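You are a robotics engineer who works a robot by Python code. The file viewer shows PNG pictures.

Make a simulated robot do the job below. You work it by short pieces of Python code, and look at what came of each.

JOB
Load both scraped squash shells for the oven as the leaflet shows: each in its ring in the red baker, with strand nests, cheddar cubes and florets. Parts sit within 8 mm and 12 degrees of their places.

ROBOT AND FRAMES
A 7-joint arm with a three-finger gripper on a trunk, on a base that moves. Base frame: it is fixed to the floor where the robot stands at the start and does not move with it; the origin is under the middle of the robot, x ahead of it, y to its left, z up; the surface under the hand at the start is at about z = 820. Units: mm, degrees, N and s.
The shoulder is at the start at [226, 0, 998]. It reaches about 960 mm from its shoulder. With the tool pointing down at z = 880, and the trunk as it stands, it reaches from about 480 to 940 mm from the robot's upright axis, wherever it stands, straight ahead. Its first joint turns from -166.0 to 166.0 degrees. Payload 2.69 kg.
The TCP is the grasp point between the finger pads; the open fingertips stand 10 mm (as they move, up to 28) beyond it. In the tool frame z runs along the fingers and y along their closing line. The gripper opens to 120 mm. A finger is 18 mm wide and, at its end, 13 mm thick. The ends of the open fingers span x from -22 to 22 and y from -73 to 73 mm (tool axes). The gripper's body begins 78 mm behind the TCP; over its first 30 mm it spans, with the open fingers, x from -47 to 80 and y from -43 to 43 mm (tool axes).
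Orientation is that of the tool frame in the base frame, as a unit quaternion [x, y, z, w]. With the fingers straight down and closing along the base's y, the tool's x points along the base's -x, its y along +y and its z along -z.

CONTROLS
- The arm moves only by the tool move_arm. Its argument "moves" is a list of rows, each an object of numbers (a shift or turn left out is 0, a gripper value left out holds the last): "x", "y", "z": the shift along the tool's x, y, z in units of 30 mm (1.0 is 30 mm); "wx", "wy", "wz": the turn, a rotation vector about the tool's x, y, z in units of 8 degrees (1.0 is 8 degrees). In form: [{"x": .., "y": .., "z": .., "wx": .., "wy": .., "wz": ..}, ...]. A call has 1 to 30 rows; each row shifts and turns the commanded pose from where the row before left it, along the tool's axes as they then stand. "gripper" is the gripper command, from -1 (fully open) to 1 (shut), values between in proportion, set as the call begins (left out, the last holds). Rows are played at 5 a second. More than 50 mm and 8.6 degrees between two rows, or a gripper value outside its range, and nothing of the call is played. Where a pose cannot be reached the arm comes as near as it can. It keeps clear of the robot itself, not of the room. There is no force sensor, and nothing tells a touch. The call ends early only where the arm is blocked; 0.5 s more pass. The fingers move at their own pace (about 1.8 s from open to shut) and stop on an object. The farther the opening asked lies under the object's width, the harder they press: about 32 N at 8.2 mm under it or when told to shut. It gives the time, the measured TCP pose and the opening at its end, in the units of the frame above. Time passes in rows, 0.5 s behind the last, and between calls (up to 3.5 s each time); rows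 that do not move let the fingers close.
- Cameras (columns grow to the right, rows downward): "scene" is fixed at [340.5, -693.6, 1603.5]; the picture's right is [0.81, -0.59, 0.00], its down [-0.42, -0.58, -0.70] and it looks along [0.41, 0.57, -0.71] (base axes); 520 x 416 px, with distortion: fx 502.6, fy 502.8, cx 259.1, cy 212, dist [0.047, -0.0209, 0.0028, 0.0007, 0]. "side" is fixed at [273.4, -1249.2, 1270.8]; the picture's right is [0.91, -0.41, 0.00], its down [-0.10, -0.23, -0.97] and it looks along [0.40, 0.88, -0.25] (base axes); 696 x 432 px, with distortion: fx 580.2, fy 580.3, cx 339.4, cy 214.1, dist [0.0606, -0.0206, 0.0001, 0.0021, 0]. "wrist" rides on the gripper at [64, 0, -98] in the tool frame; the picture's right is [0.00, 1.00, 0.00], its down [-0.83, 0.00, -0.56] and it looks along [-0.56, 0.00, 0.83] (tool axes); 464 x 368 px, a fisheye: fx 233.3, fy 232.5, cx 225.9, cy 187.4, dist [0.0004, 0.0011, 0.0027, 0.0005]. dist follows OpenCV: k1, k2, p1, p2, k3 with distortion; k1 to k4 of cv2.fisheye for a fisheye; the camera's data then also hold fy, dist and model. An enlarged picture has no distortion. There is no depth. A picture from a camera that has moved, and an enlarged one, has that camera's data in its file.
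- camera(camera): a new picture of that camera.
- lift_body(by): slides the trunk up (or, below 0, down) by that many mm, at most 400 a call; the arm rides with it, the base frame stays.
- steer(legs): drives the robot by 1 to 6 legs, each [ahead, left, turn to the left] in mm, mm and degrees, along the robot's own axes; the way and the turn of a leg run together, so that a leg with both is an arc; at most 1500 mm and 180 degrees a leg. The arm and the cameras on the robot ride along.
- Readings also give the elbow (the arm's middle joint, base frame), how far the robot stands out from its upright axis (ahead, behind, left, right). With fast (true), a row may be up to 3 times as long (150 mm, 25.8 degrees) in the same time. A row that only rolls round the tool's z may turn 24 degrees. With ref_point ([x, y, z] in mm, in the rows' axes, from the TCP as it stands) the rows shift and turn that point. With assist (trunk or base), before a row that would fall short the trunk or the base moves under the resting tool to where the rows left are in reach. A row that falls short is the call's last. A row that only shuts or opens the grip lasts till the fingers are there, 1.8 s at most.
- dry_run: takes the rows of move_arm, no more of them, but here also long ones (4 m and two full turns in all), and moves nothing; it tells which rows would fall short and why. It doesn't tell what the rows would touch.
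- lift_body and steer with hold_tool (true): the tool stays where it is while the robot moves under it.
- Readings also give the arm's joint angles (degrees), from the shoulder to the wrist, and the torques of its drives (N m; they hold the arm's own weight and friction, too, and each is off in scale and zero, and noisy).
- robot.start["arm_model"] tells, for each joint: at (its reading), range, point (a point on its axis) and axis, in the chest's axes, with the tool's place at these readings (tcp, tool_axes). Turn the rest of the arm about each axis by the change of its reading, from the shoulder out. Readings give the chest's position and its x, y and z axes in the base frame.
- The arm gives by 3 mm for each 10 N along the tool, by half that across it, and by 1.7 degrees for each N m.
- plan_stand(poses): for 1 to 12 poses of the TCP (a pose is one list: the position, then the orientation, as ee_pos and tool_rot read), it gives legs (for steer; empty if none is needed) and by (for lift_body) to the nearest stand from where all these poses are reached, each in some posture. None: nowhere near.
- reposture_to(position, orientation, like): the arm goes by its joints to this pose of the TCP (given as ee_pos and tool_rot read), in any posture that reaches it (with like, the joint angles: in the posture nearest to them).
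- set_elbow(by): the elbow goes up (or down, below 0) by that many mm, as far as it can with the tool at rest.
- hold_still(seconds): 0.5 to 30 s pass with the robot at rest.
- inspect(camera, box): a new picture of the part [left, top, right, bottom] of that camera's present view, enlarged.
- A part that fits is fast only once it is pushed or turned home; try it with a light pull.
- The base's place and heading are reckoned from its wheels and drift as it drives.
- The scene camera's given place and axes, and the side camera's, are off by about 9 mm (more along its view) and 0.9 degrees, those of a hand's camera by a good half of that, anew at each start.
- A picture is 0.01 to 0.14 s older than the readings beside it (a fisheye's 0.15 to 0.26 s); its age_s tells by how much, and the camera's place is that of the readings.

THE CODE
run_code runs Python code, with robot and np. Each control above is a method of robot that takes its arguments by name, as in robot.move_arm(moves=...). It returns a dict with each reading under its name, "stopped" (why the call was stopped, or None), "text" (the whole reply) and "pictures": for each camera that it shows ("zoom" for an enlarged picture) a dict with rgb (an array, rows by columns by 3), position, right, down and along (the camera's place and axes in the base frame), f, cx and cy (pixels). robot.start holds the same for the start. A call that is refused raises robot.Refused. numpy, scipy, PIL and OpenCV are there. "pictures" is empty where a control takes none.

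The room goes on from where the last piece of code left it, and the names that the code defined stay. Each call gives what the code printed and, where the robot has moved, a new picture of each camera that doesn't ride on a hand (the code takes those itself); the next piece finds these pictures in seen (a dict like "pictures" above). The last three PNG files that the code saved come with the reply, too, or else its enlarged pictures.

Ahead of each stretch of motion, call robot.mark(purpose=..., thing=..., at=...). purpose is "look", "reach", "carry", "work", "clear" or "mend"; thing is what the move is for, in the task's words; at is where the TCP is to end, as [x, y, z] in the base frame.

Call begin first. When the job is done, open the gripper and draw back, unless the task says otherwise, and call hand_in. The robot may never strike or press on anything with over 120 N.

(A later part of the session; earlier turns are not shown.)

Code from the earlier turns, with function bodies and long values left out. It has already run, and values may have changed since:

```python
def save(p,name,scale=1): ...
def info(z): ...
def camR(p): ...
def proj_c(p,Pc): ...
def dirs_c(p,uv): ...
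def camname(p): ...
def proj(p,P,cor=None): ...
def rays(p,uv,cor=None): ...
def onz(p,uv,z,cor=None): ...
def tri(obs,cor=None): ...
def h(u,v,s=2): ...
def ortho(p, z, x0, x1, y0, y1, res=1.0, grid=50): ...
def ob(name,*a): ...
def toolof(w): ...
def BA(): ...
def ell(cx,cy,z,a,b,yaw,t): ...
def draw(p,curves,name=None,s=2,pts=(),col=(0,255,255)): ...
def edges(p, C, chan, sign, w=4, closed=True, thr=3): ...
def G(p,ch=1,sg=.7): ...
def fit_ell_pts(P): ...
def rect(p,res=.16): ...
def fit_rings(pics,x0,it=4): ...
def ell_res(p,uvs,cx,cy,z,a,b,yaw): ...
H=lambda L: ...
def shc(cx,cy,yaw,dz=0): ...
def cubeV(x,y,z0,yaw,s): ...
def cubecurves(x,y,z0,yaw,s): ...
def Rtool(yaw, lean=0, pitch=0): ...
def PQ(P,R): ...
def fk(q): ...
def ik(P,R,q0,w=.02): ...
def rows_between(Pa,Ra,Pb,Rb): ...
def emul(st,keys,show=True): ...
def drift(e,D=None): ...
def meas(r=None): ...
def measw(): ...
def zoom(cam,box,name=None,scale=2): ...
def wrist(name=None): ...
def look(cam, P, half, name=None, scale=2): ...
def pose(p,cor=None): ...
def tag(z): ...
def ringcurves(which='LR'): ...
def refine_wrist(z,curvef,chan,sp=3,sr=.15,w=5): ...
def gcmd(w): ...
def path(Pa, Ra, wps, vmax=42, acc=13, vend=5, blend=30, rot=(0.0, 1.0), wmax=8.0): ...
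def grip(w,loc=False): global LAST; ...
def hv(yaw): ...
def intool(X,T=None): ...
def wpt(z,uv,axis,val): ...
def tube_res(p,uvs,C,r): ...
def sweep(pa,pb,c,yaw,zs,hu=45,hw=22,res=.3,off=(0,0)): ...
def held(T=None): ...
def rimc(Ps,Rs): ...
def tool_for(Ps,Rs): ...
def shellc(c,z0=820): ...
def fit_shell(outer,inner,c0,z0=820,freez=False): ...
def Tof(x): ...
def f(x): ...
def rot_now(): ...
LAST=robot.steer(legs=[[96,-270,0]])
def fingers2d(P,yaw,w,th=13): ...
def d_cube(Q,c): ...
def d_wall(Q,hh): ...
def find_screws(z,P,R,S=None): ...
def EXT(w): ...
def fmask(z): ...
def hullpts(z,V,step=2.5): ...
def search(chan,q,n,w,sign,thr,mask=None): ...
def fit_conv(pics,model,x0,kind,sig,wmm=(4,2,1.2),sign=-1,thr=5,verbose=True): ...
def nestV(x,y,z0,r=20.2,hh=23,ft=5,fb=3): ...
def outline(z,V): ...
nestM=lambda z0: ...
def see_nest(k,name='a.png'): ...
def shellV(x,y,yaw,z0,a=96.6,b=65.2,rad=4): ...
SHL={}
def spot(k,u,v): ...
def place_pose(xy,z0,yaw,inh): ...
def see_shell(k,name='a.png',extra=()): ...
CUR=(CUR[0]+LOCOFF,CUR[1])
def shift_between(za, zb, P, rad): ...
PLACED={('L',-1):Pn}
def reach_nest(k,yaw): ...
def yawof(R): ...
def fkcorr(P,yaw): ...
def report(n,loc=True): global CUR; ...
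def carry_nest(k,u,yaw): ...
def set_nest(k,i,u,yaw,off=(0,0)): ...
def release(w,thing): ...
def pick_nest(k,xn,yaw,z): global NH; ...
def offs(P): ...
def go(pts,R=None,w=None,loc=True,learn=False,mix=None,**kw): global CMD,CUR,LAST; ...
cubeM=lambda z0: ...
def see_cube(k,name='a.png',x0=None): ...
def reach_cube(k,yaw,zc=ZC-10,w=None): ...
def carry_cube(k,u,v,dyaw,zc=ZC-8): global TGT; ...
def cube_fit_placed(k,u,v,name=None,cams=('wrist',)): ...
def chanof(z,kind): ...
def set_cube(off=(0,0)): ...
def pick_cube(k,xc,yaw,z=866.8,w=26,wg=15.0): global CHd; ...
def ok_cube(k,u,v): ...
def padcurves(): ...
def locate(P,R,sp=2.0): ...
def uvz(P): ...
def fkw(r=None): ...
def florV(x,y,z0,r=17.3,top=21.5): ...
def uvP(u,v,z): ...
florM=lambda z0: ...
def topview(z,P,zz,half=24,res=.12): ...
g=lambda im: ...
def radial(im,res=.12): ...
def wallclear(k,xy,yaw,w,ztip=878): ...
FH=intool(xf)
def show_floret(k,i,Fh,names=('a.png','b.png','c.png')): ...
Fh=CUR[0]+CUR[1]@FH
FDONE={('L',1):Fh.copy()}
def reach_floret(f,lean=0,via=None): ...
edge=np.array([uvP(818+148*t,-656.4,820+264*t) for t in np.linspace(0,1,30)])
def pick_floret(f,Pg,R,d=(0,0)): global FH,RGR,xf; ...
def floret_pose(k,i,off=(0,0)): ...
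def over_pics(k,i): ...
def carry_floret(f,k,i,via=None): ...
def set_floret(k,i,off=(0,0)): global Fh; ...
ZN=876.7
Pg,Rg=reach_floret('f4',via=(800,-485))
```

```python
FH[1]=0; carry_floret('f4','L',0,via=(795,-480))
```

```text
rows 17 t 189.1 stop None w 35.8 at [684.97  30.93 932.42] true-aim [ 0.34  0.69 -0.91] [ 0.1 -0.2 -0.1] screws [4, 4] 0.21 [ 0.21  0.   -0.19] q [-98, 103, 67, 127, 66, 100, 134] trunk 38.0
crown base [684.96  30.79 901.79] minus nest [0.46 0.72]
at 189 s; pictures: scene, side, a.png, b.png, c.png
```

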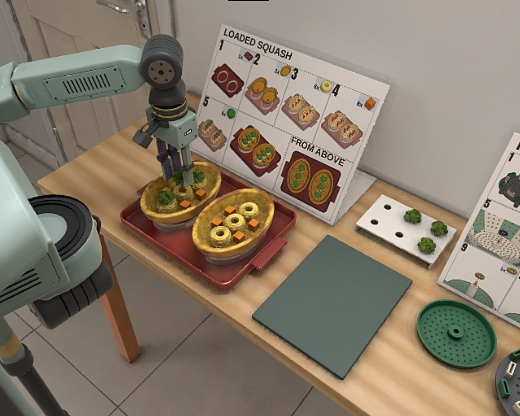

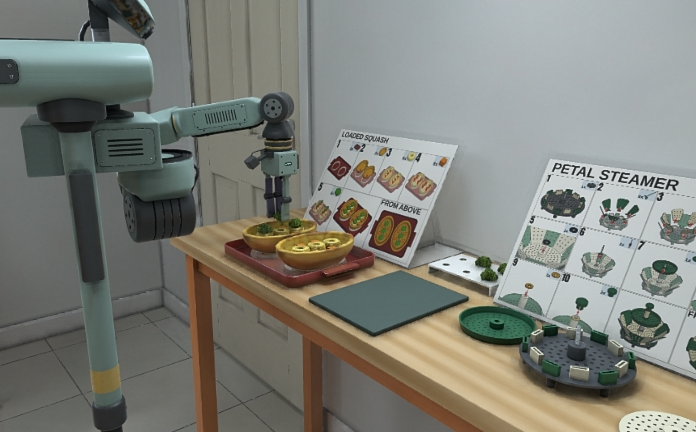

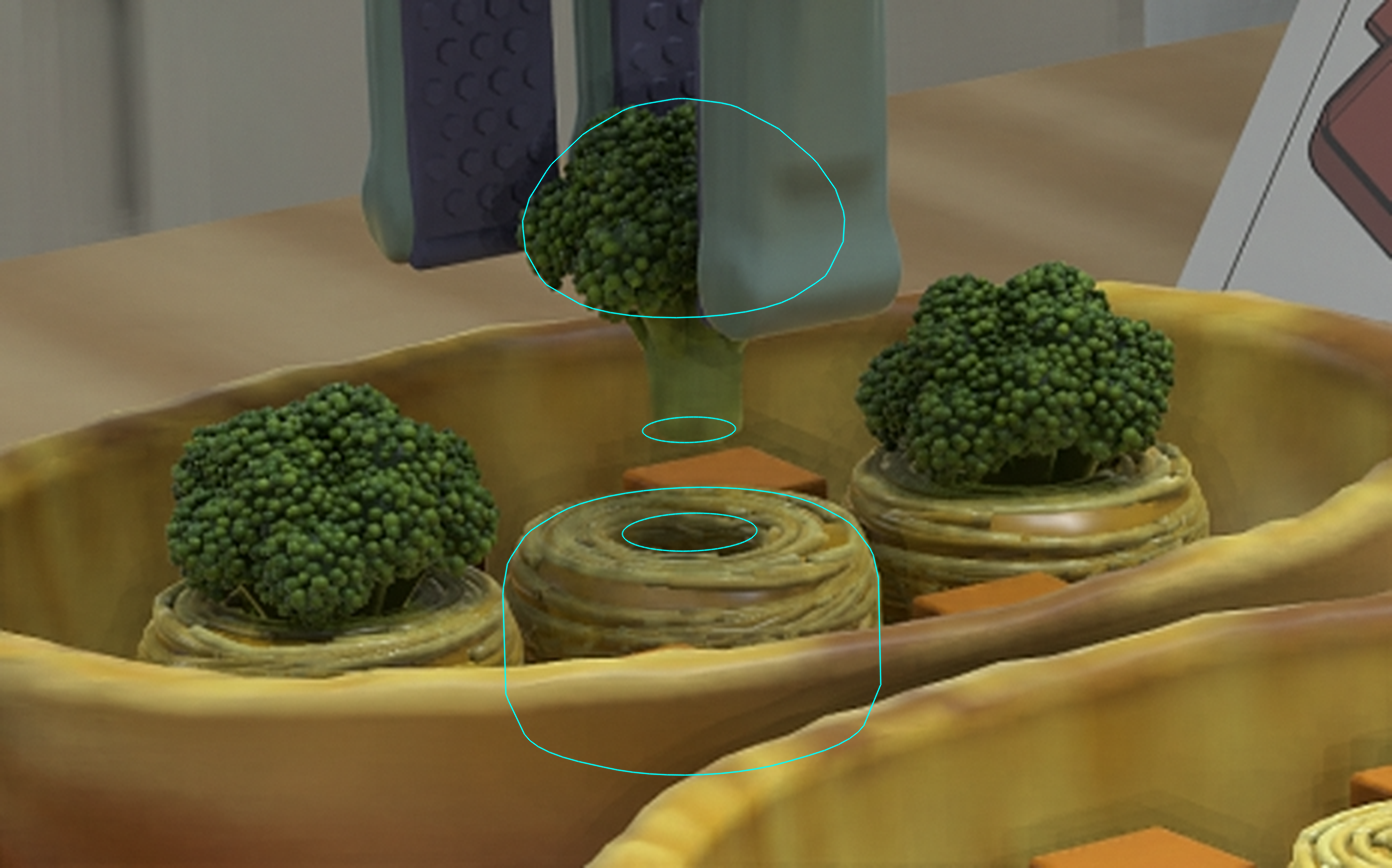

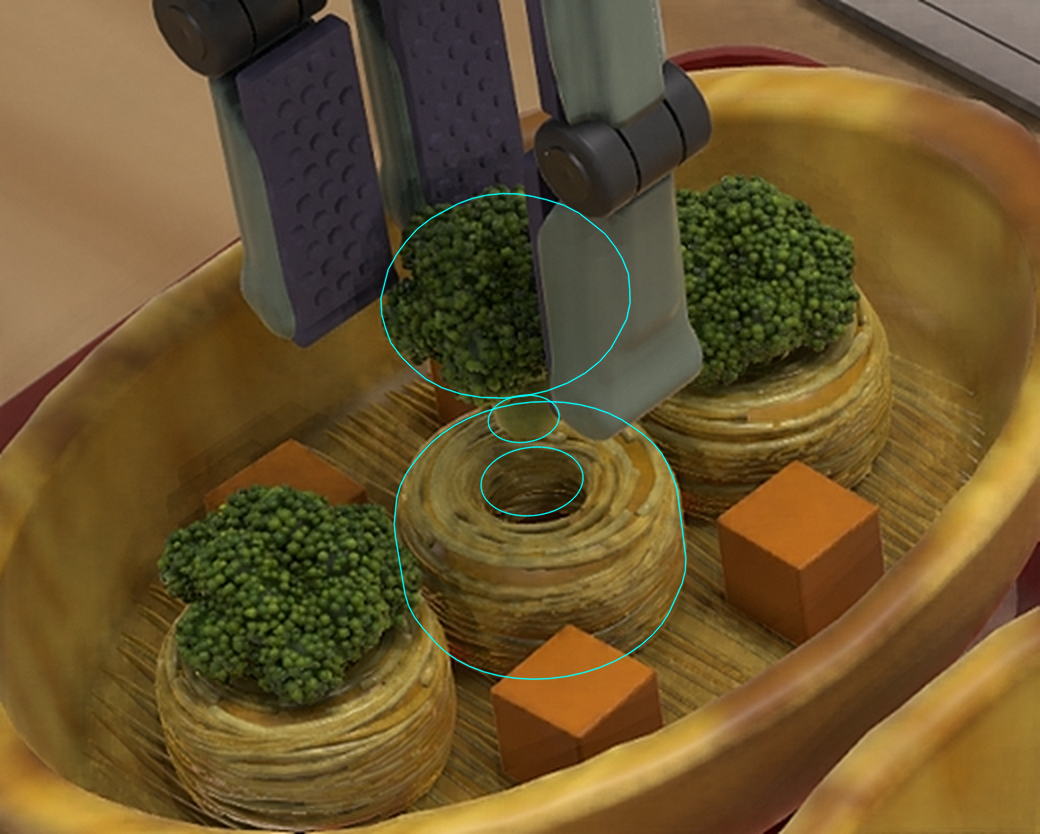

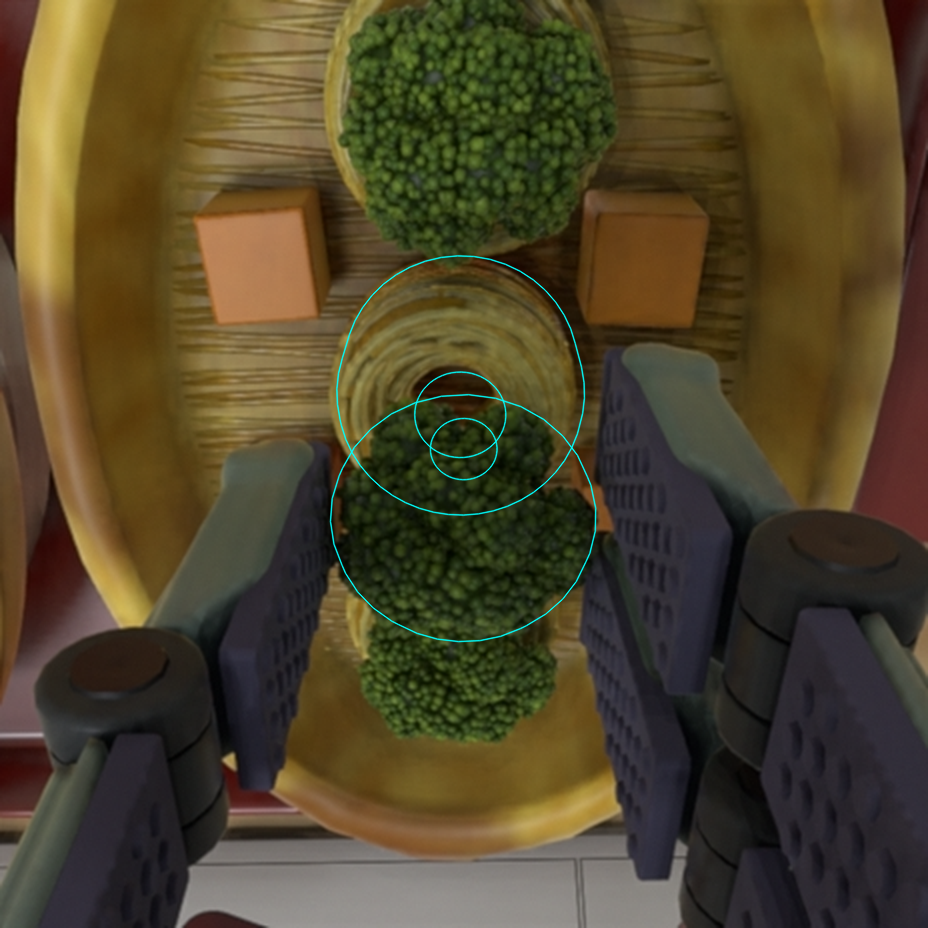

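```python
print(set_floret('L',0,(-.5,-.6)))
```

```text
rows 4 t 190.1 stop None w 35.8 at [684.54  29.15 908.11] true-aim [ 0.41 -0.5   0.63] [ 0.  -0.2 -0. ] screws [4, 4] 0.22 [0.35 0.02 0.37] q [-99, 102, 70, 129, 68, 97, 133] trunk 38.0
crown base [684.52  28.99 877.48] minus nest [ 0.52 -0.49]
rows 1 t 190.7 stop None w 42.5 at [684.48  28.99 908.39] true-aim [-0.06 -0.16  0.28] [ 0. -0. -0.] screws [4, 4] 0.17 [0.35 0.35 0.26] q [-99, 102, 70, 129, 68, 97, 133] trunk 38.0
True
at 191 s; pictures: scene, side, a.png, b.png, c.png
```

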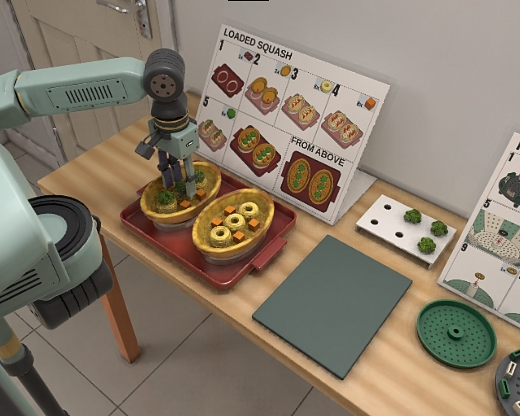

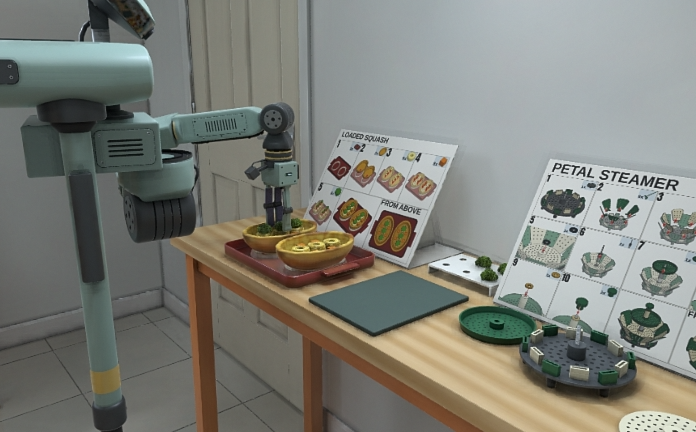

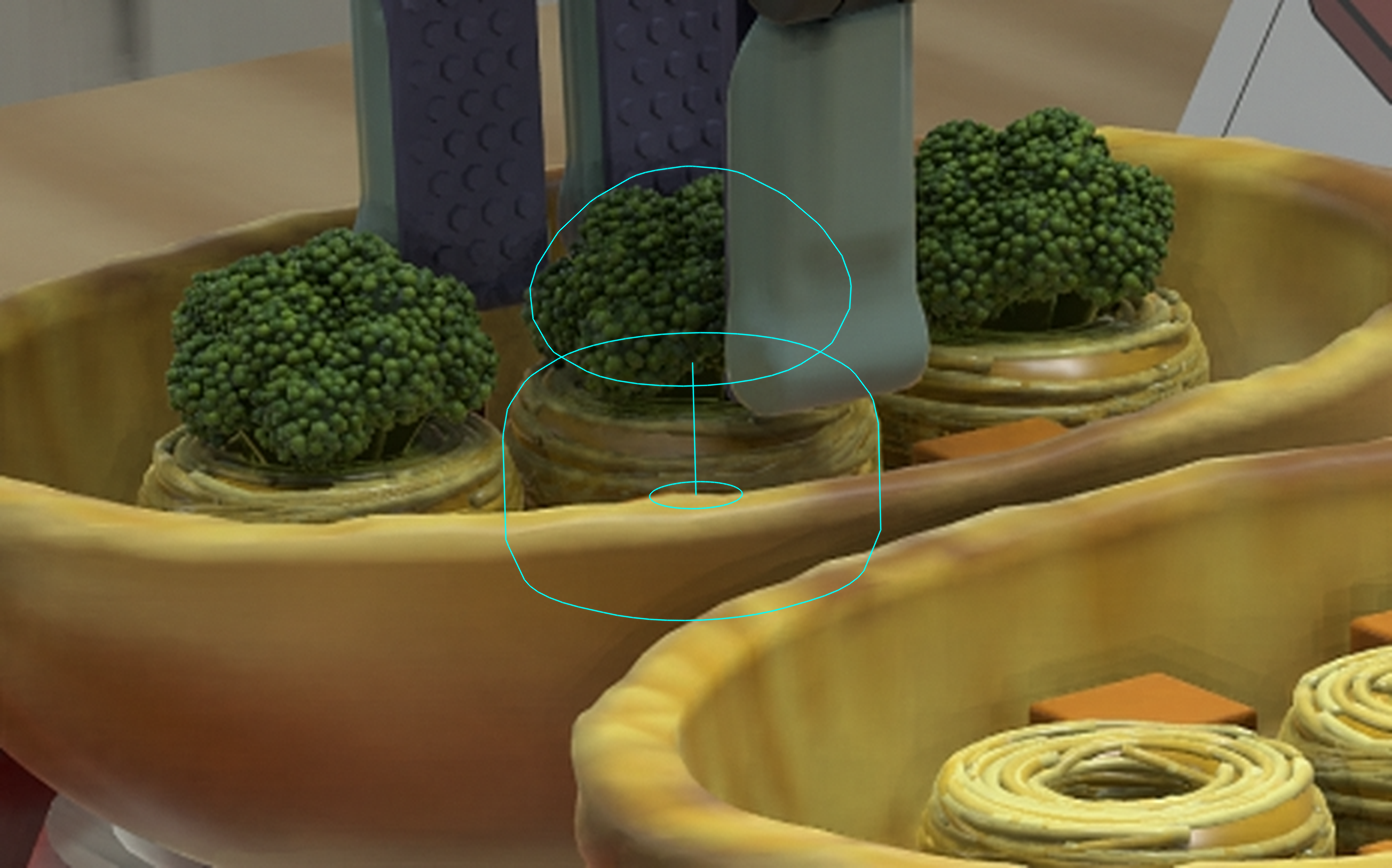

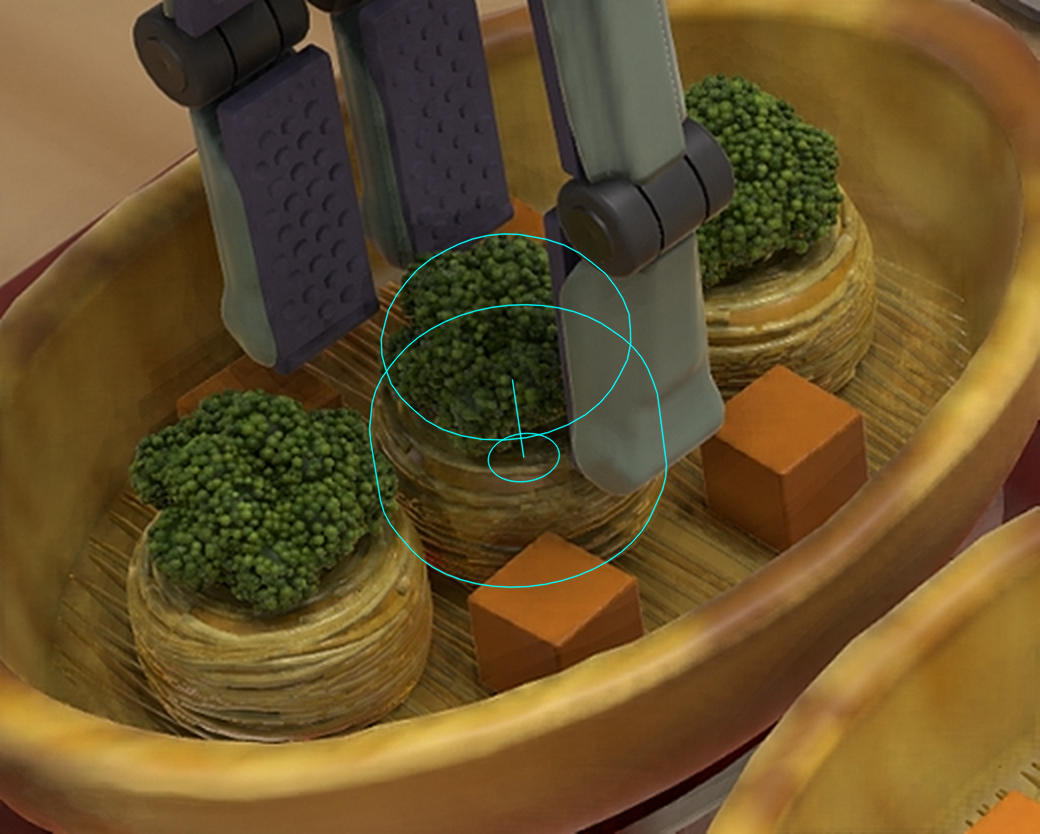

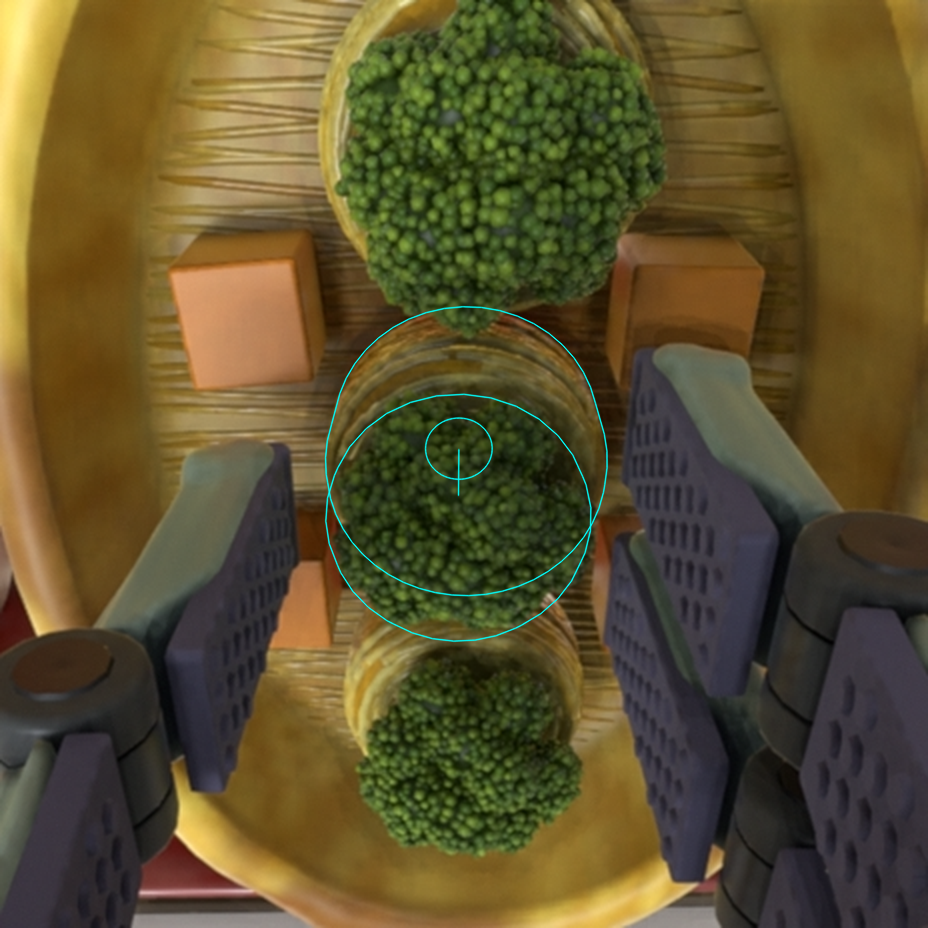

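```python
ZN=876.4
Pg,Rg=reach_floret('f5',via=(800,-520))
WF5=wrist(); draw(WF5,[edge],'b.png')
z=look('side',uvP(930,-600,1010),190,'c.png')
```

```text
rows 17 t 194.6 stop None w 42.5 at [1033.62 -295.8   898.67] true-aim [-0.84 -0.45  0.47] [ 0. -0. -0.] screws [0, 4] 0.25 [-0.54  0.18  0.69] q [-15, 105, 93, 53, 76, 96, 126] trunk 38.0
  fit [1035.15 -295.43   -0.23] n [131] med 0.52
  seen off by (u,v) [ 0.64 -0.26]
at 195 s; pictures: scene, side, a.png, b.png, c.png
```

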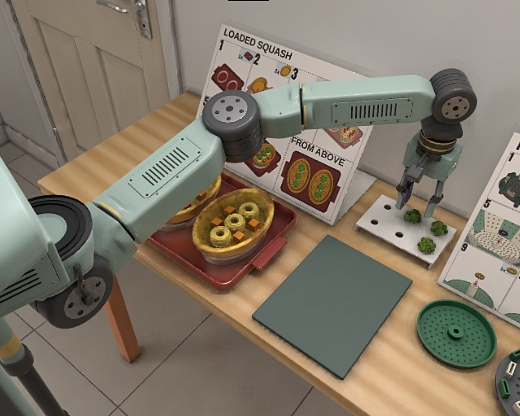

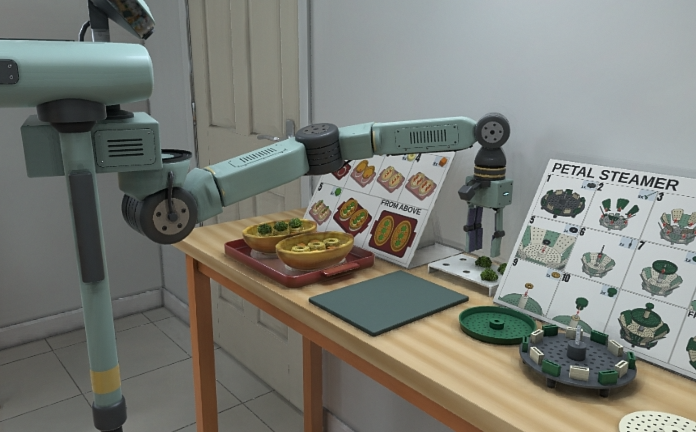

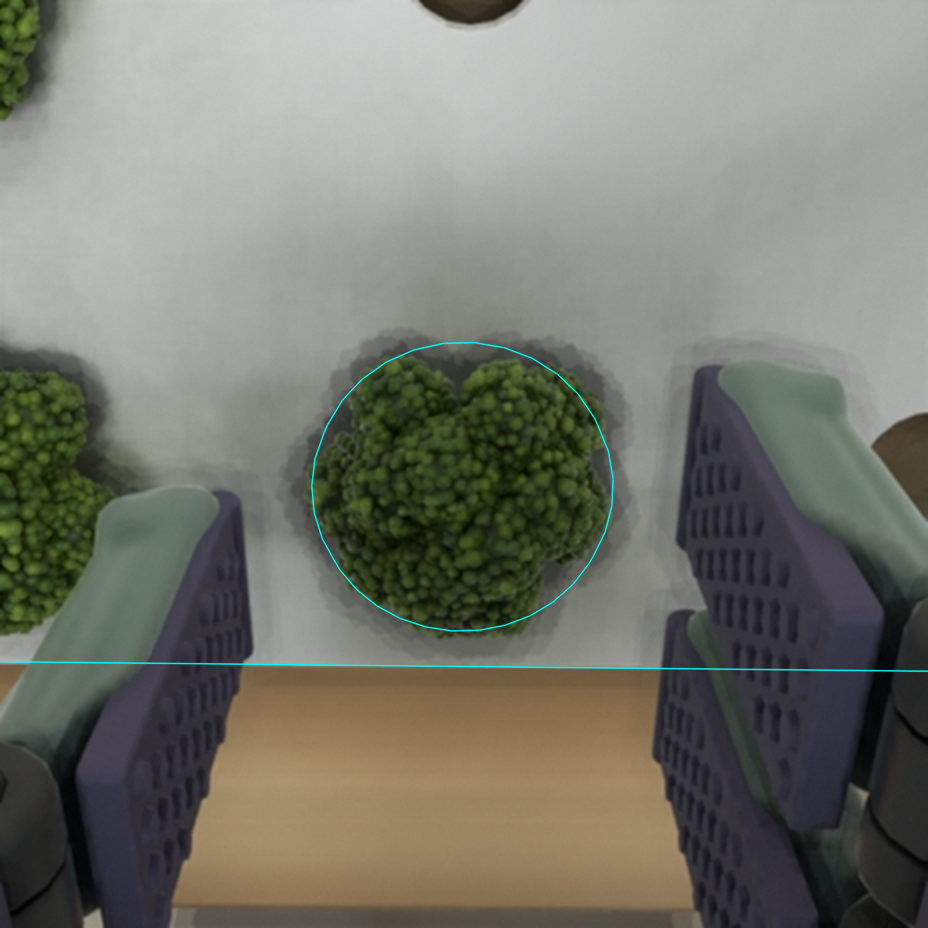

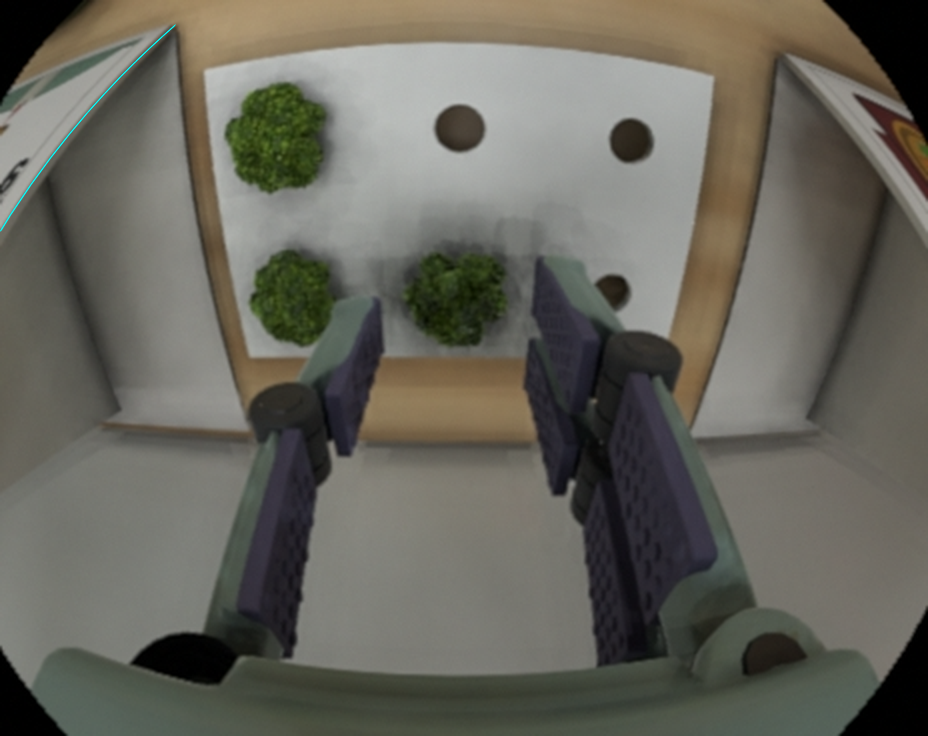

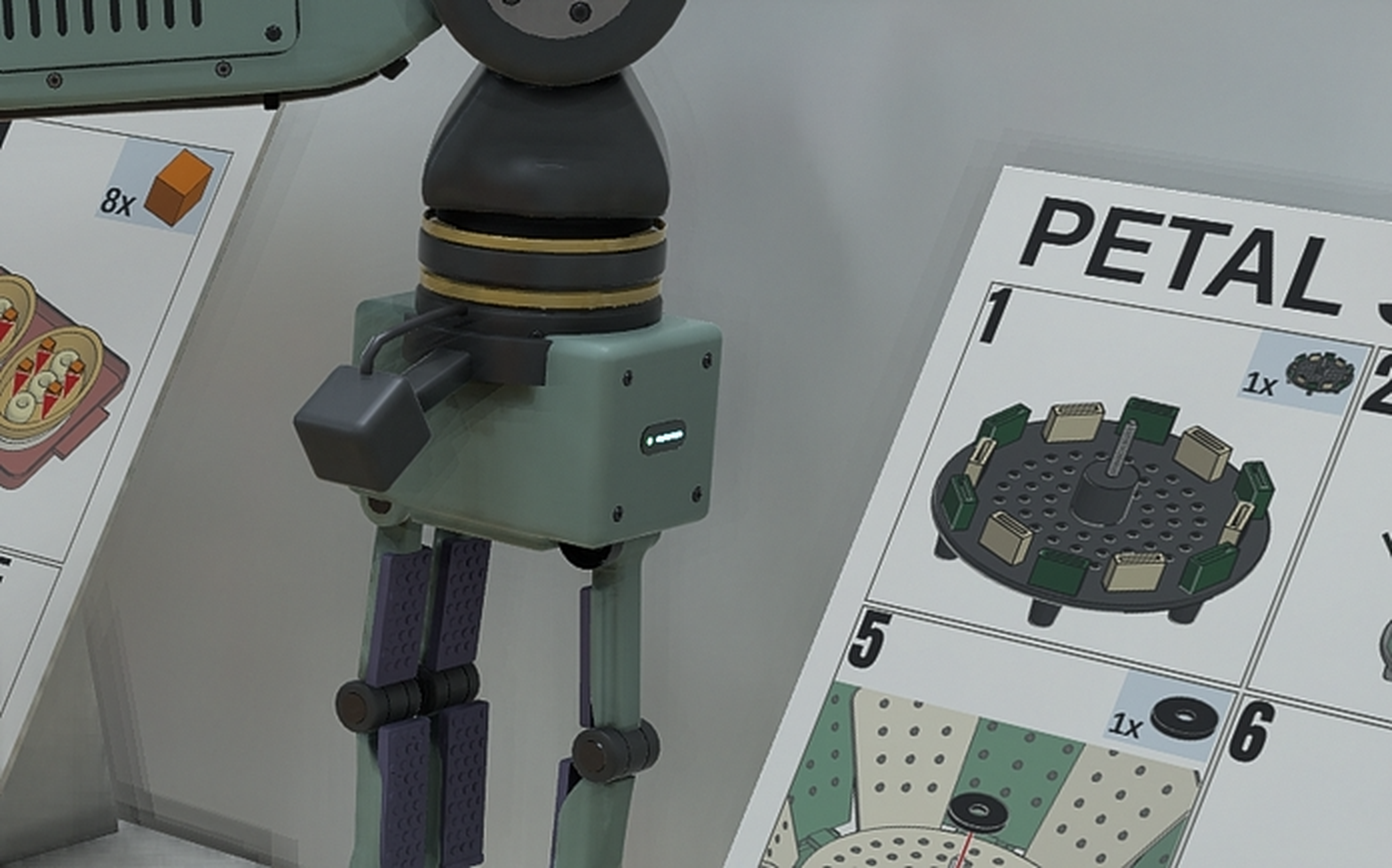

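```python
pick_floret('f5',Pg,Rg,(.4,0))
```

```text
rows 4 t 195.6 stop None w 42.5 at [1034.53 -295.61  872.04] true-aim [-0.32 -0.37  0.74] [-0.1 -0.  -0.1] screws [0, 4] 0.22 [-0.32  0.11  0.63] q [-15, 103, 94, 55, 77, 94, 125] trunk 38.0
rows 1 t 196.4 stop None w 35.5 at [1035.15 -294.75  871.88] true-aim [ 0.62  0.86 -0.16] [-0.   0.   0.1] screws [0, 4] 0.26 [ 0.26 -0.1   1.49] q [-15, 103, 94, 55, 77, 94, 125] trunk 38.0
crown base in tool [ 0.4  -0.15 30.88]
at 196 s; pictures: scene, side, a.png, b.png
```

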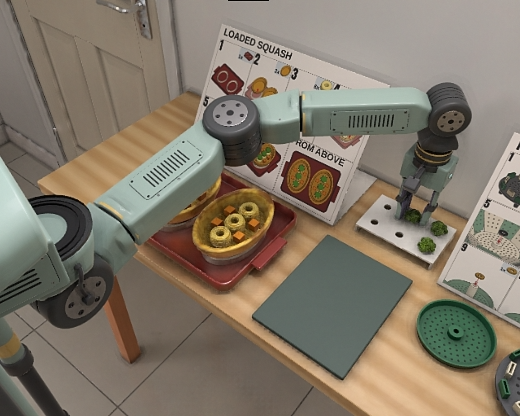

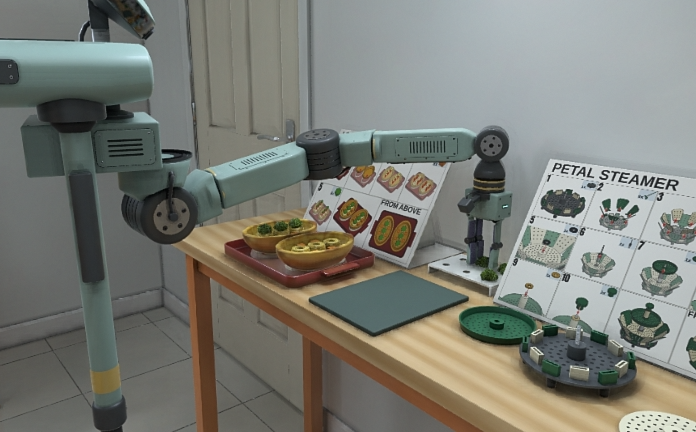

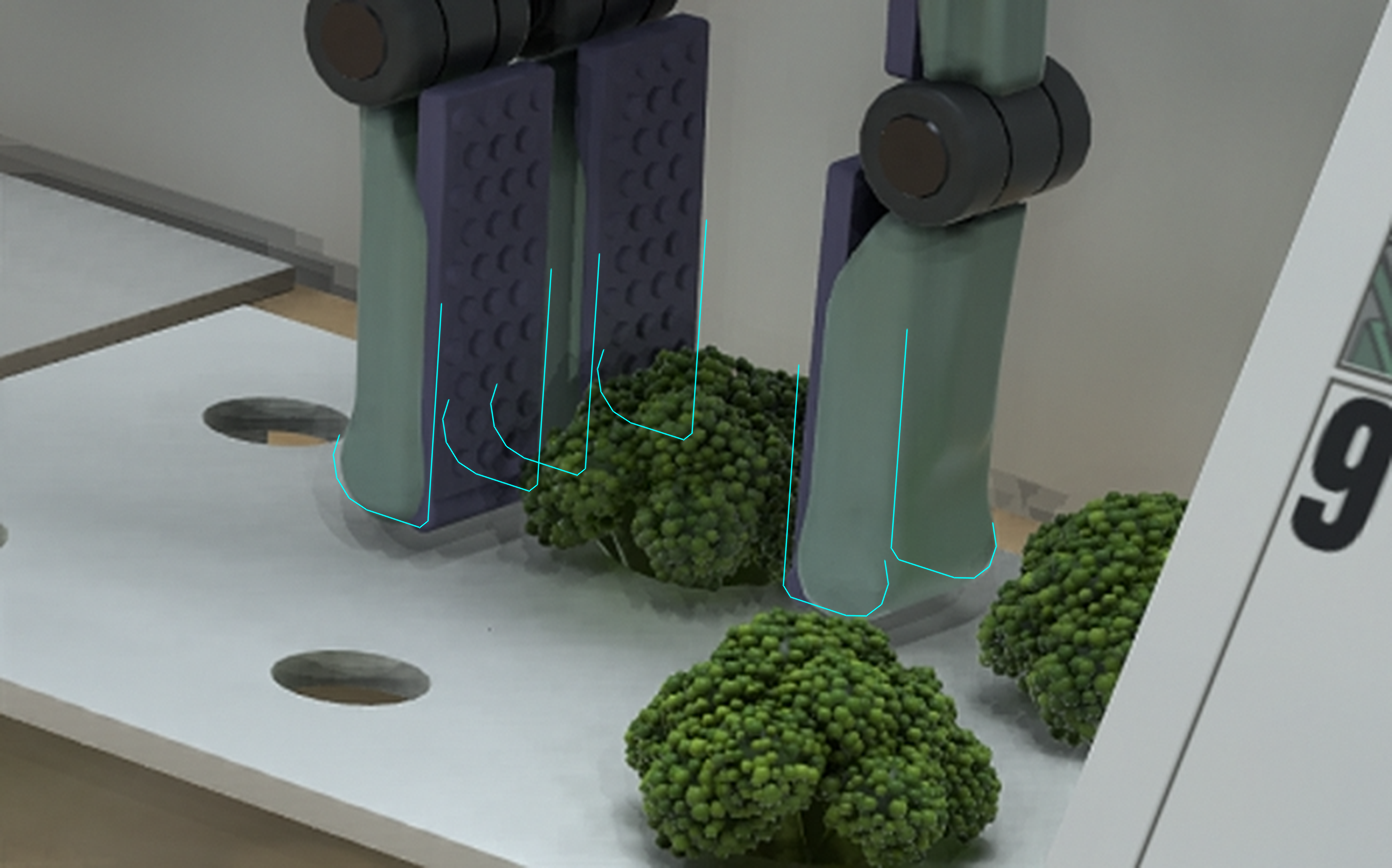

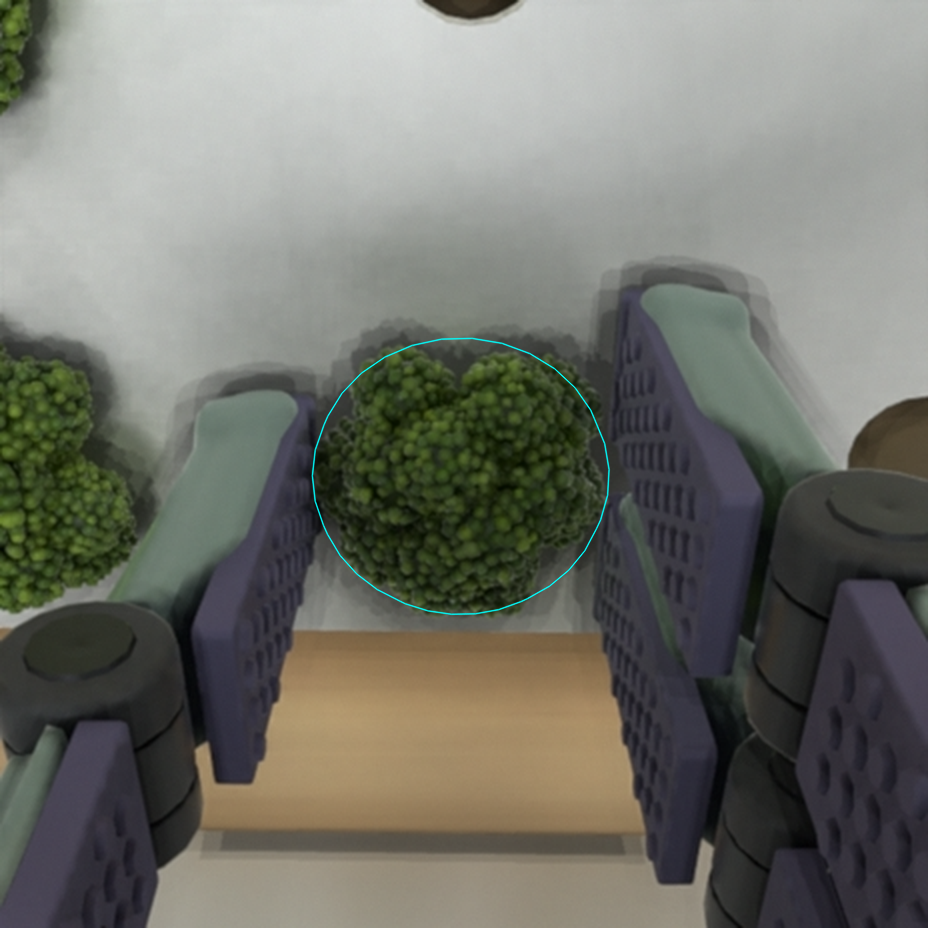

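```python
FH[1]=0; FH[2]=30.6; carry_floret('f5','R',1,via=(810,-510))
```

```text
rows 14 t 199.7 stop None w 35.5 at [764.   -96.52 932.68] true-aim [ 0.3  -0.58 -0.32] [-0.2 -0.2 -0.1] screws [4, 4] 1.2 [-0.05 -0.33 -0.77] q [-73, 107, 71, 121, 65, 96, 99] trunk 38.0
crown base [763.75 -96.88 902.09] minus nest [ 0.4 -0.7]
at 200 s; pictures: scene, side, a.png, b.png, c.png
```

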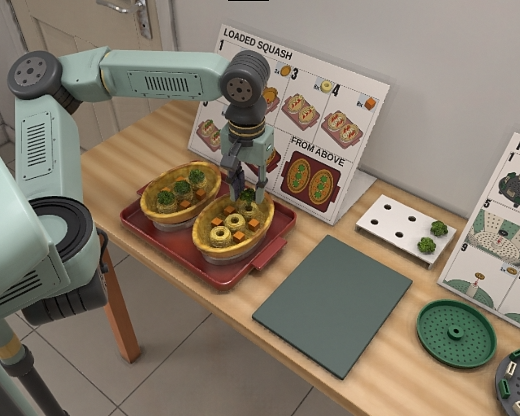

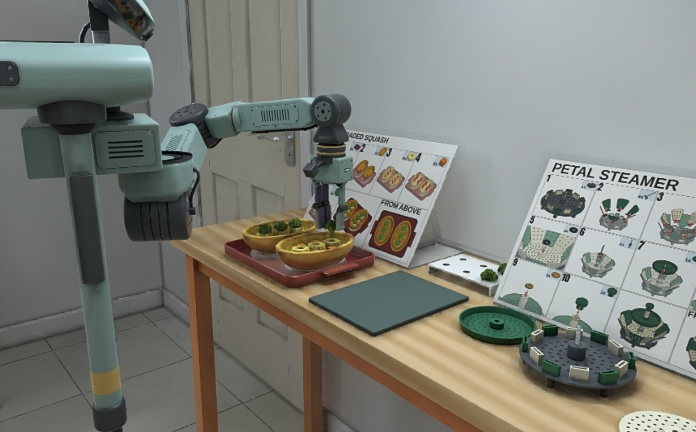

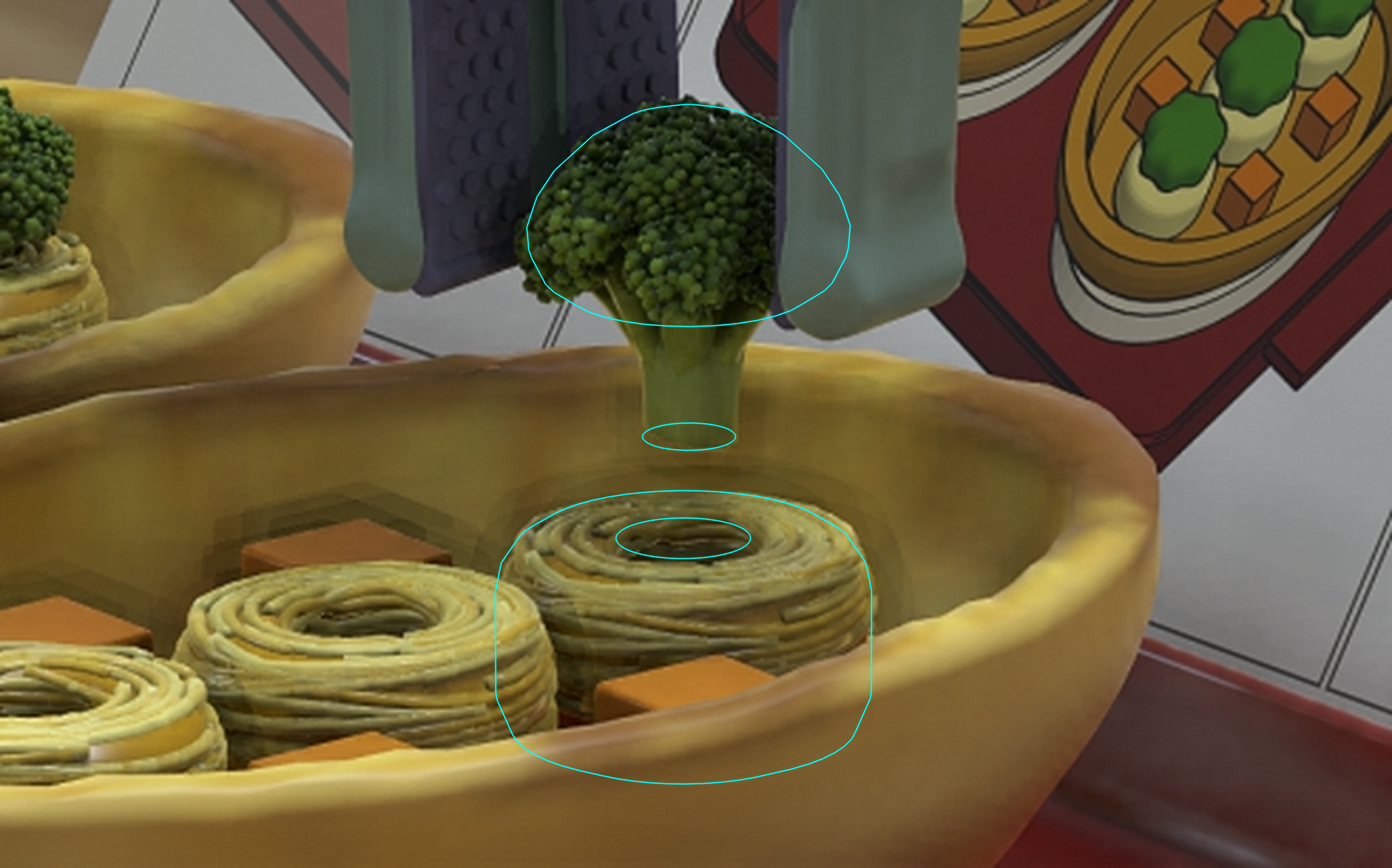

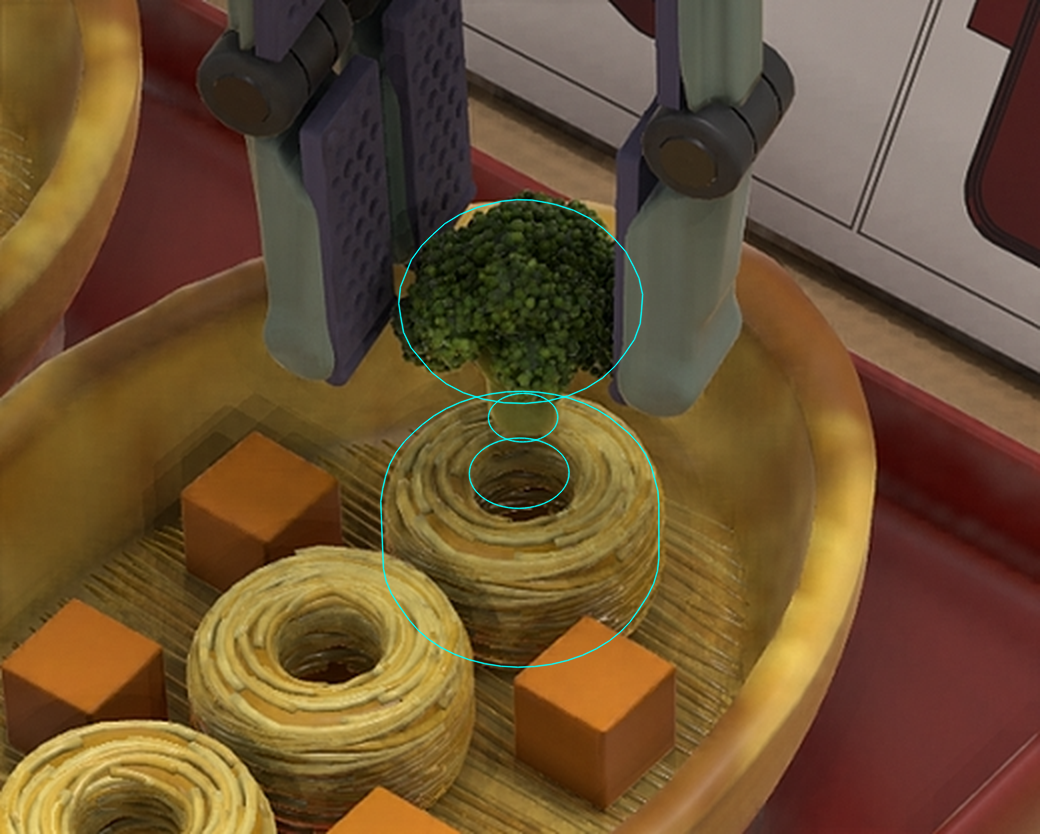

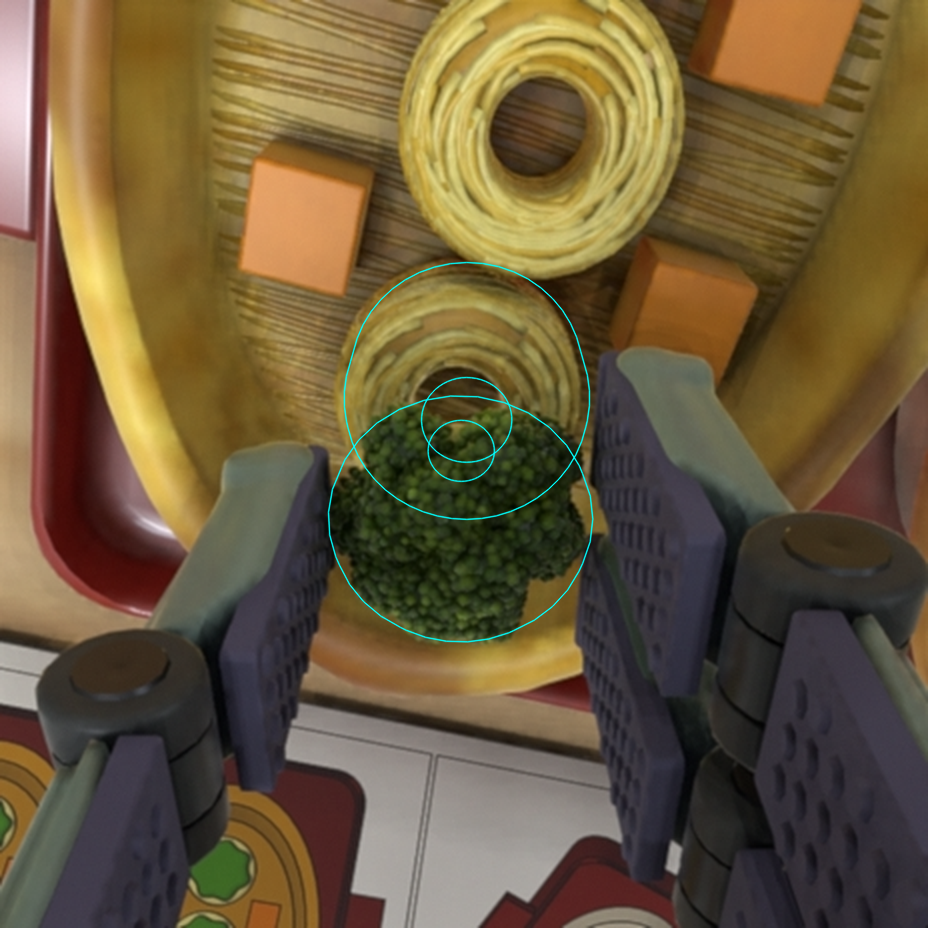

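```python
print(set_floret('R',1,(.1,-.8)))
```

```text
rows 4 t 200.9 stop None w 35.5 at [764.1  -96.17 907.65] true-aim [0.3  0.57 0.5 ] [-0.2 -0.2 -0.1] screws [3, 4] 0.39 [ 0.17 -0.27 -0.12] q [-74, 106, 74, 123, 68, 94, 98] trunk 38.0
crown base [763.85 -96.53 877.05] minus nest [0.4  0.45]
rows 1 t 201.7 stop None w 42.4 at [764.02 -96.22 907.66] true-aim [-0.08 -0.05  0.  ] [-0. -0. -0.] screws [3, 4] 0.31 [ 0.01 -0.19 -0.06] q [-74, 106, 74, 123, 68, 94, 98] trunk 38.0
True
at 202 s; pictures: scene, side, a.png, b.png, c.png
```

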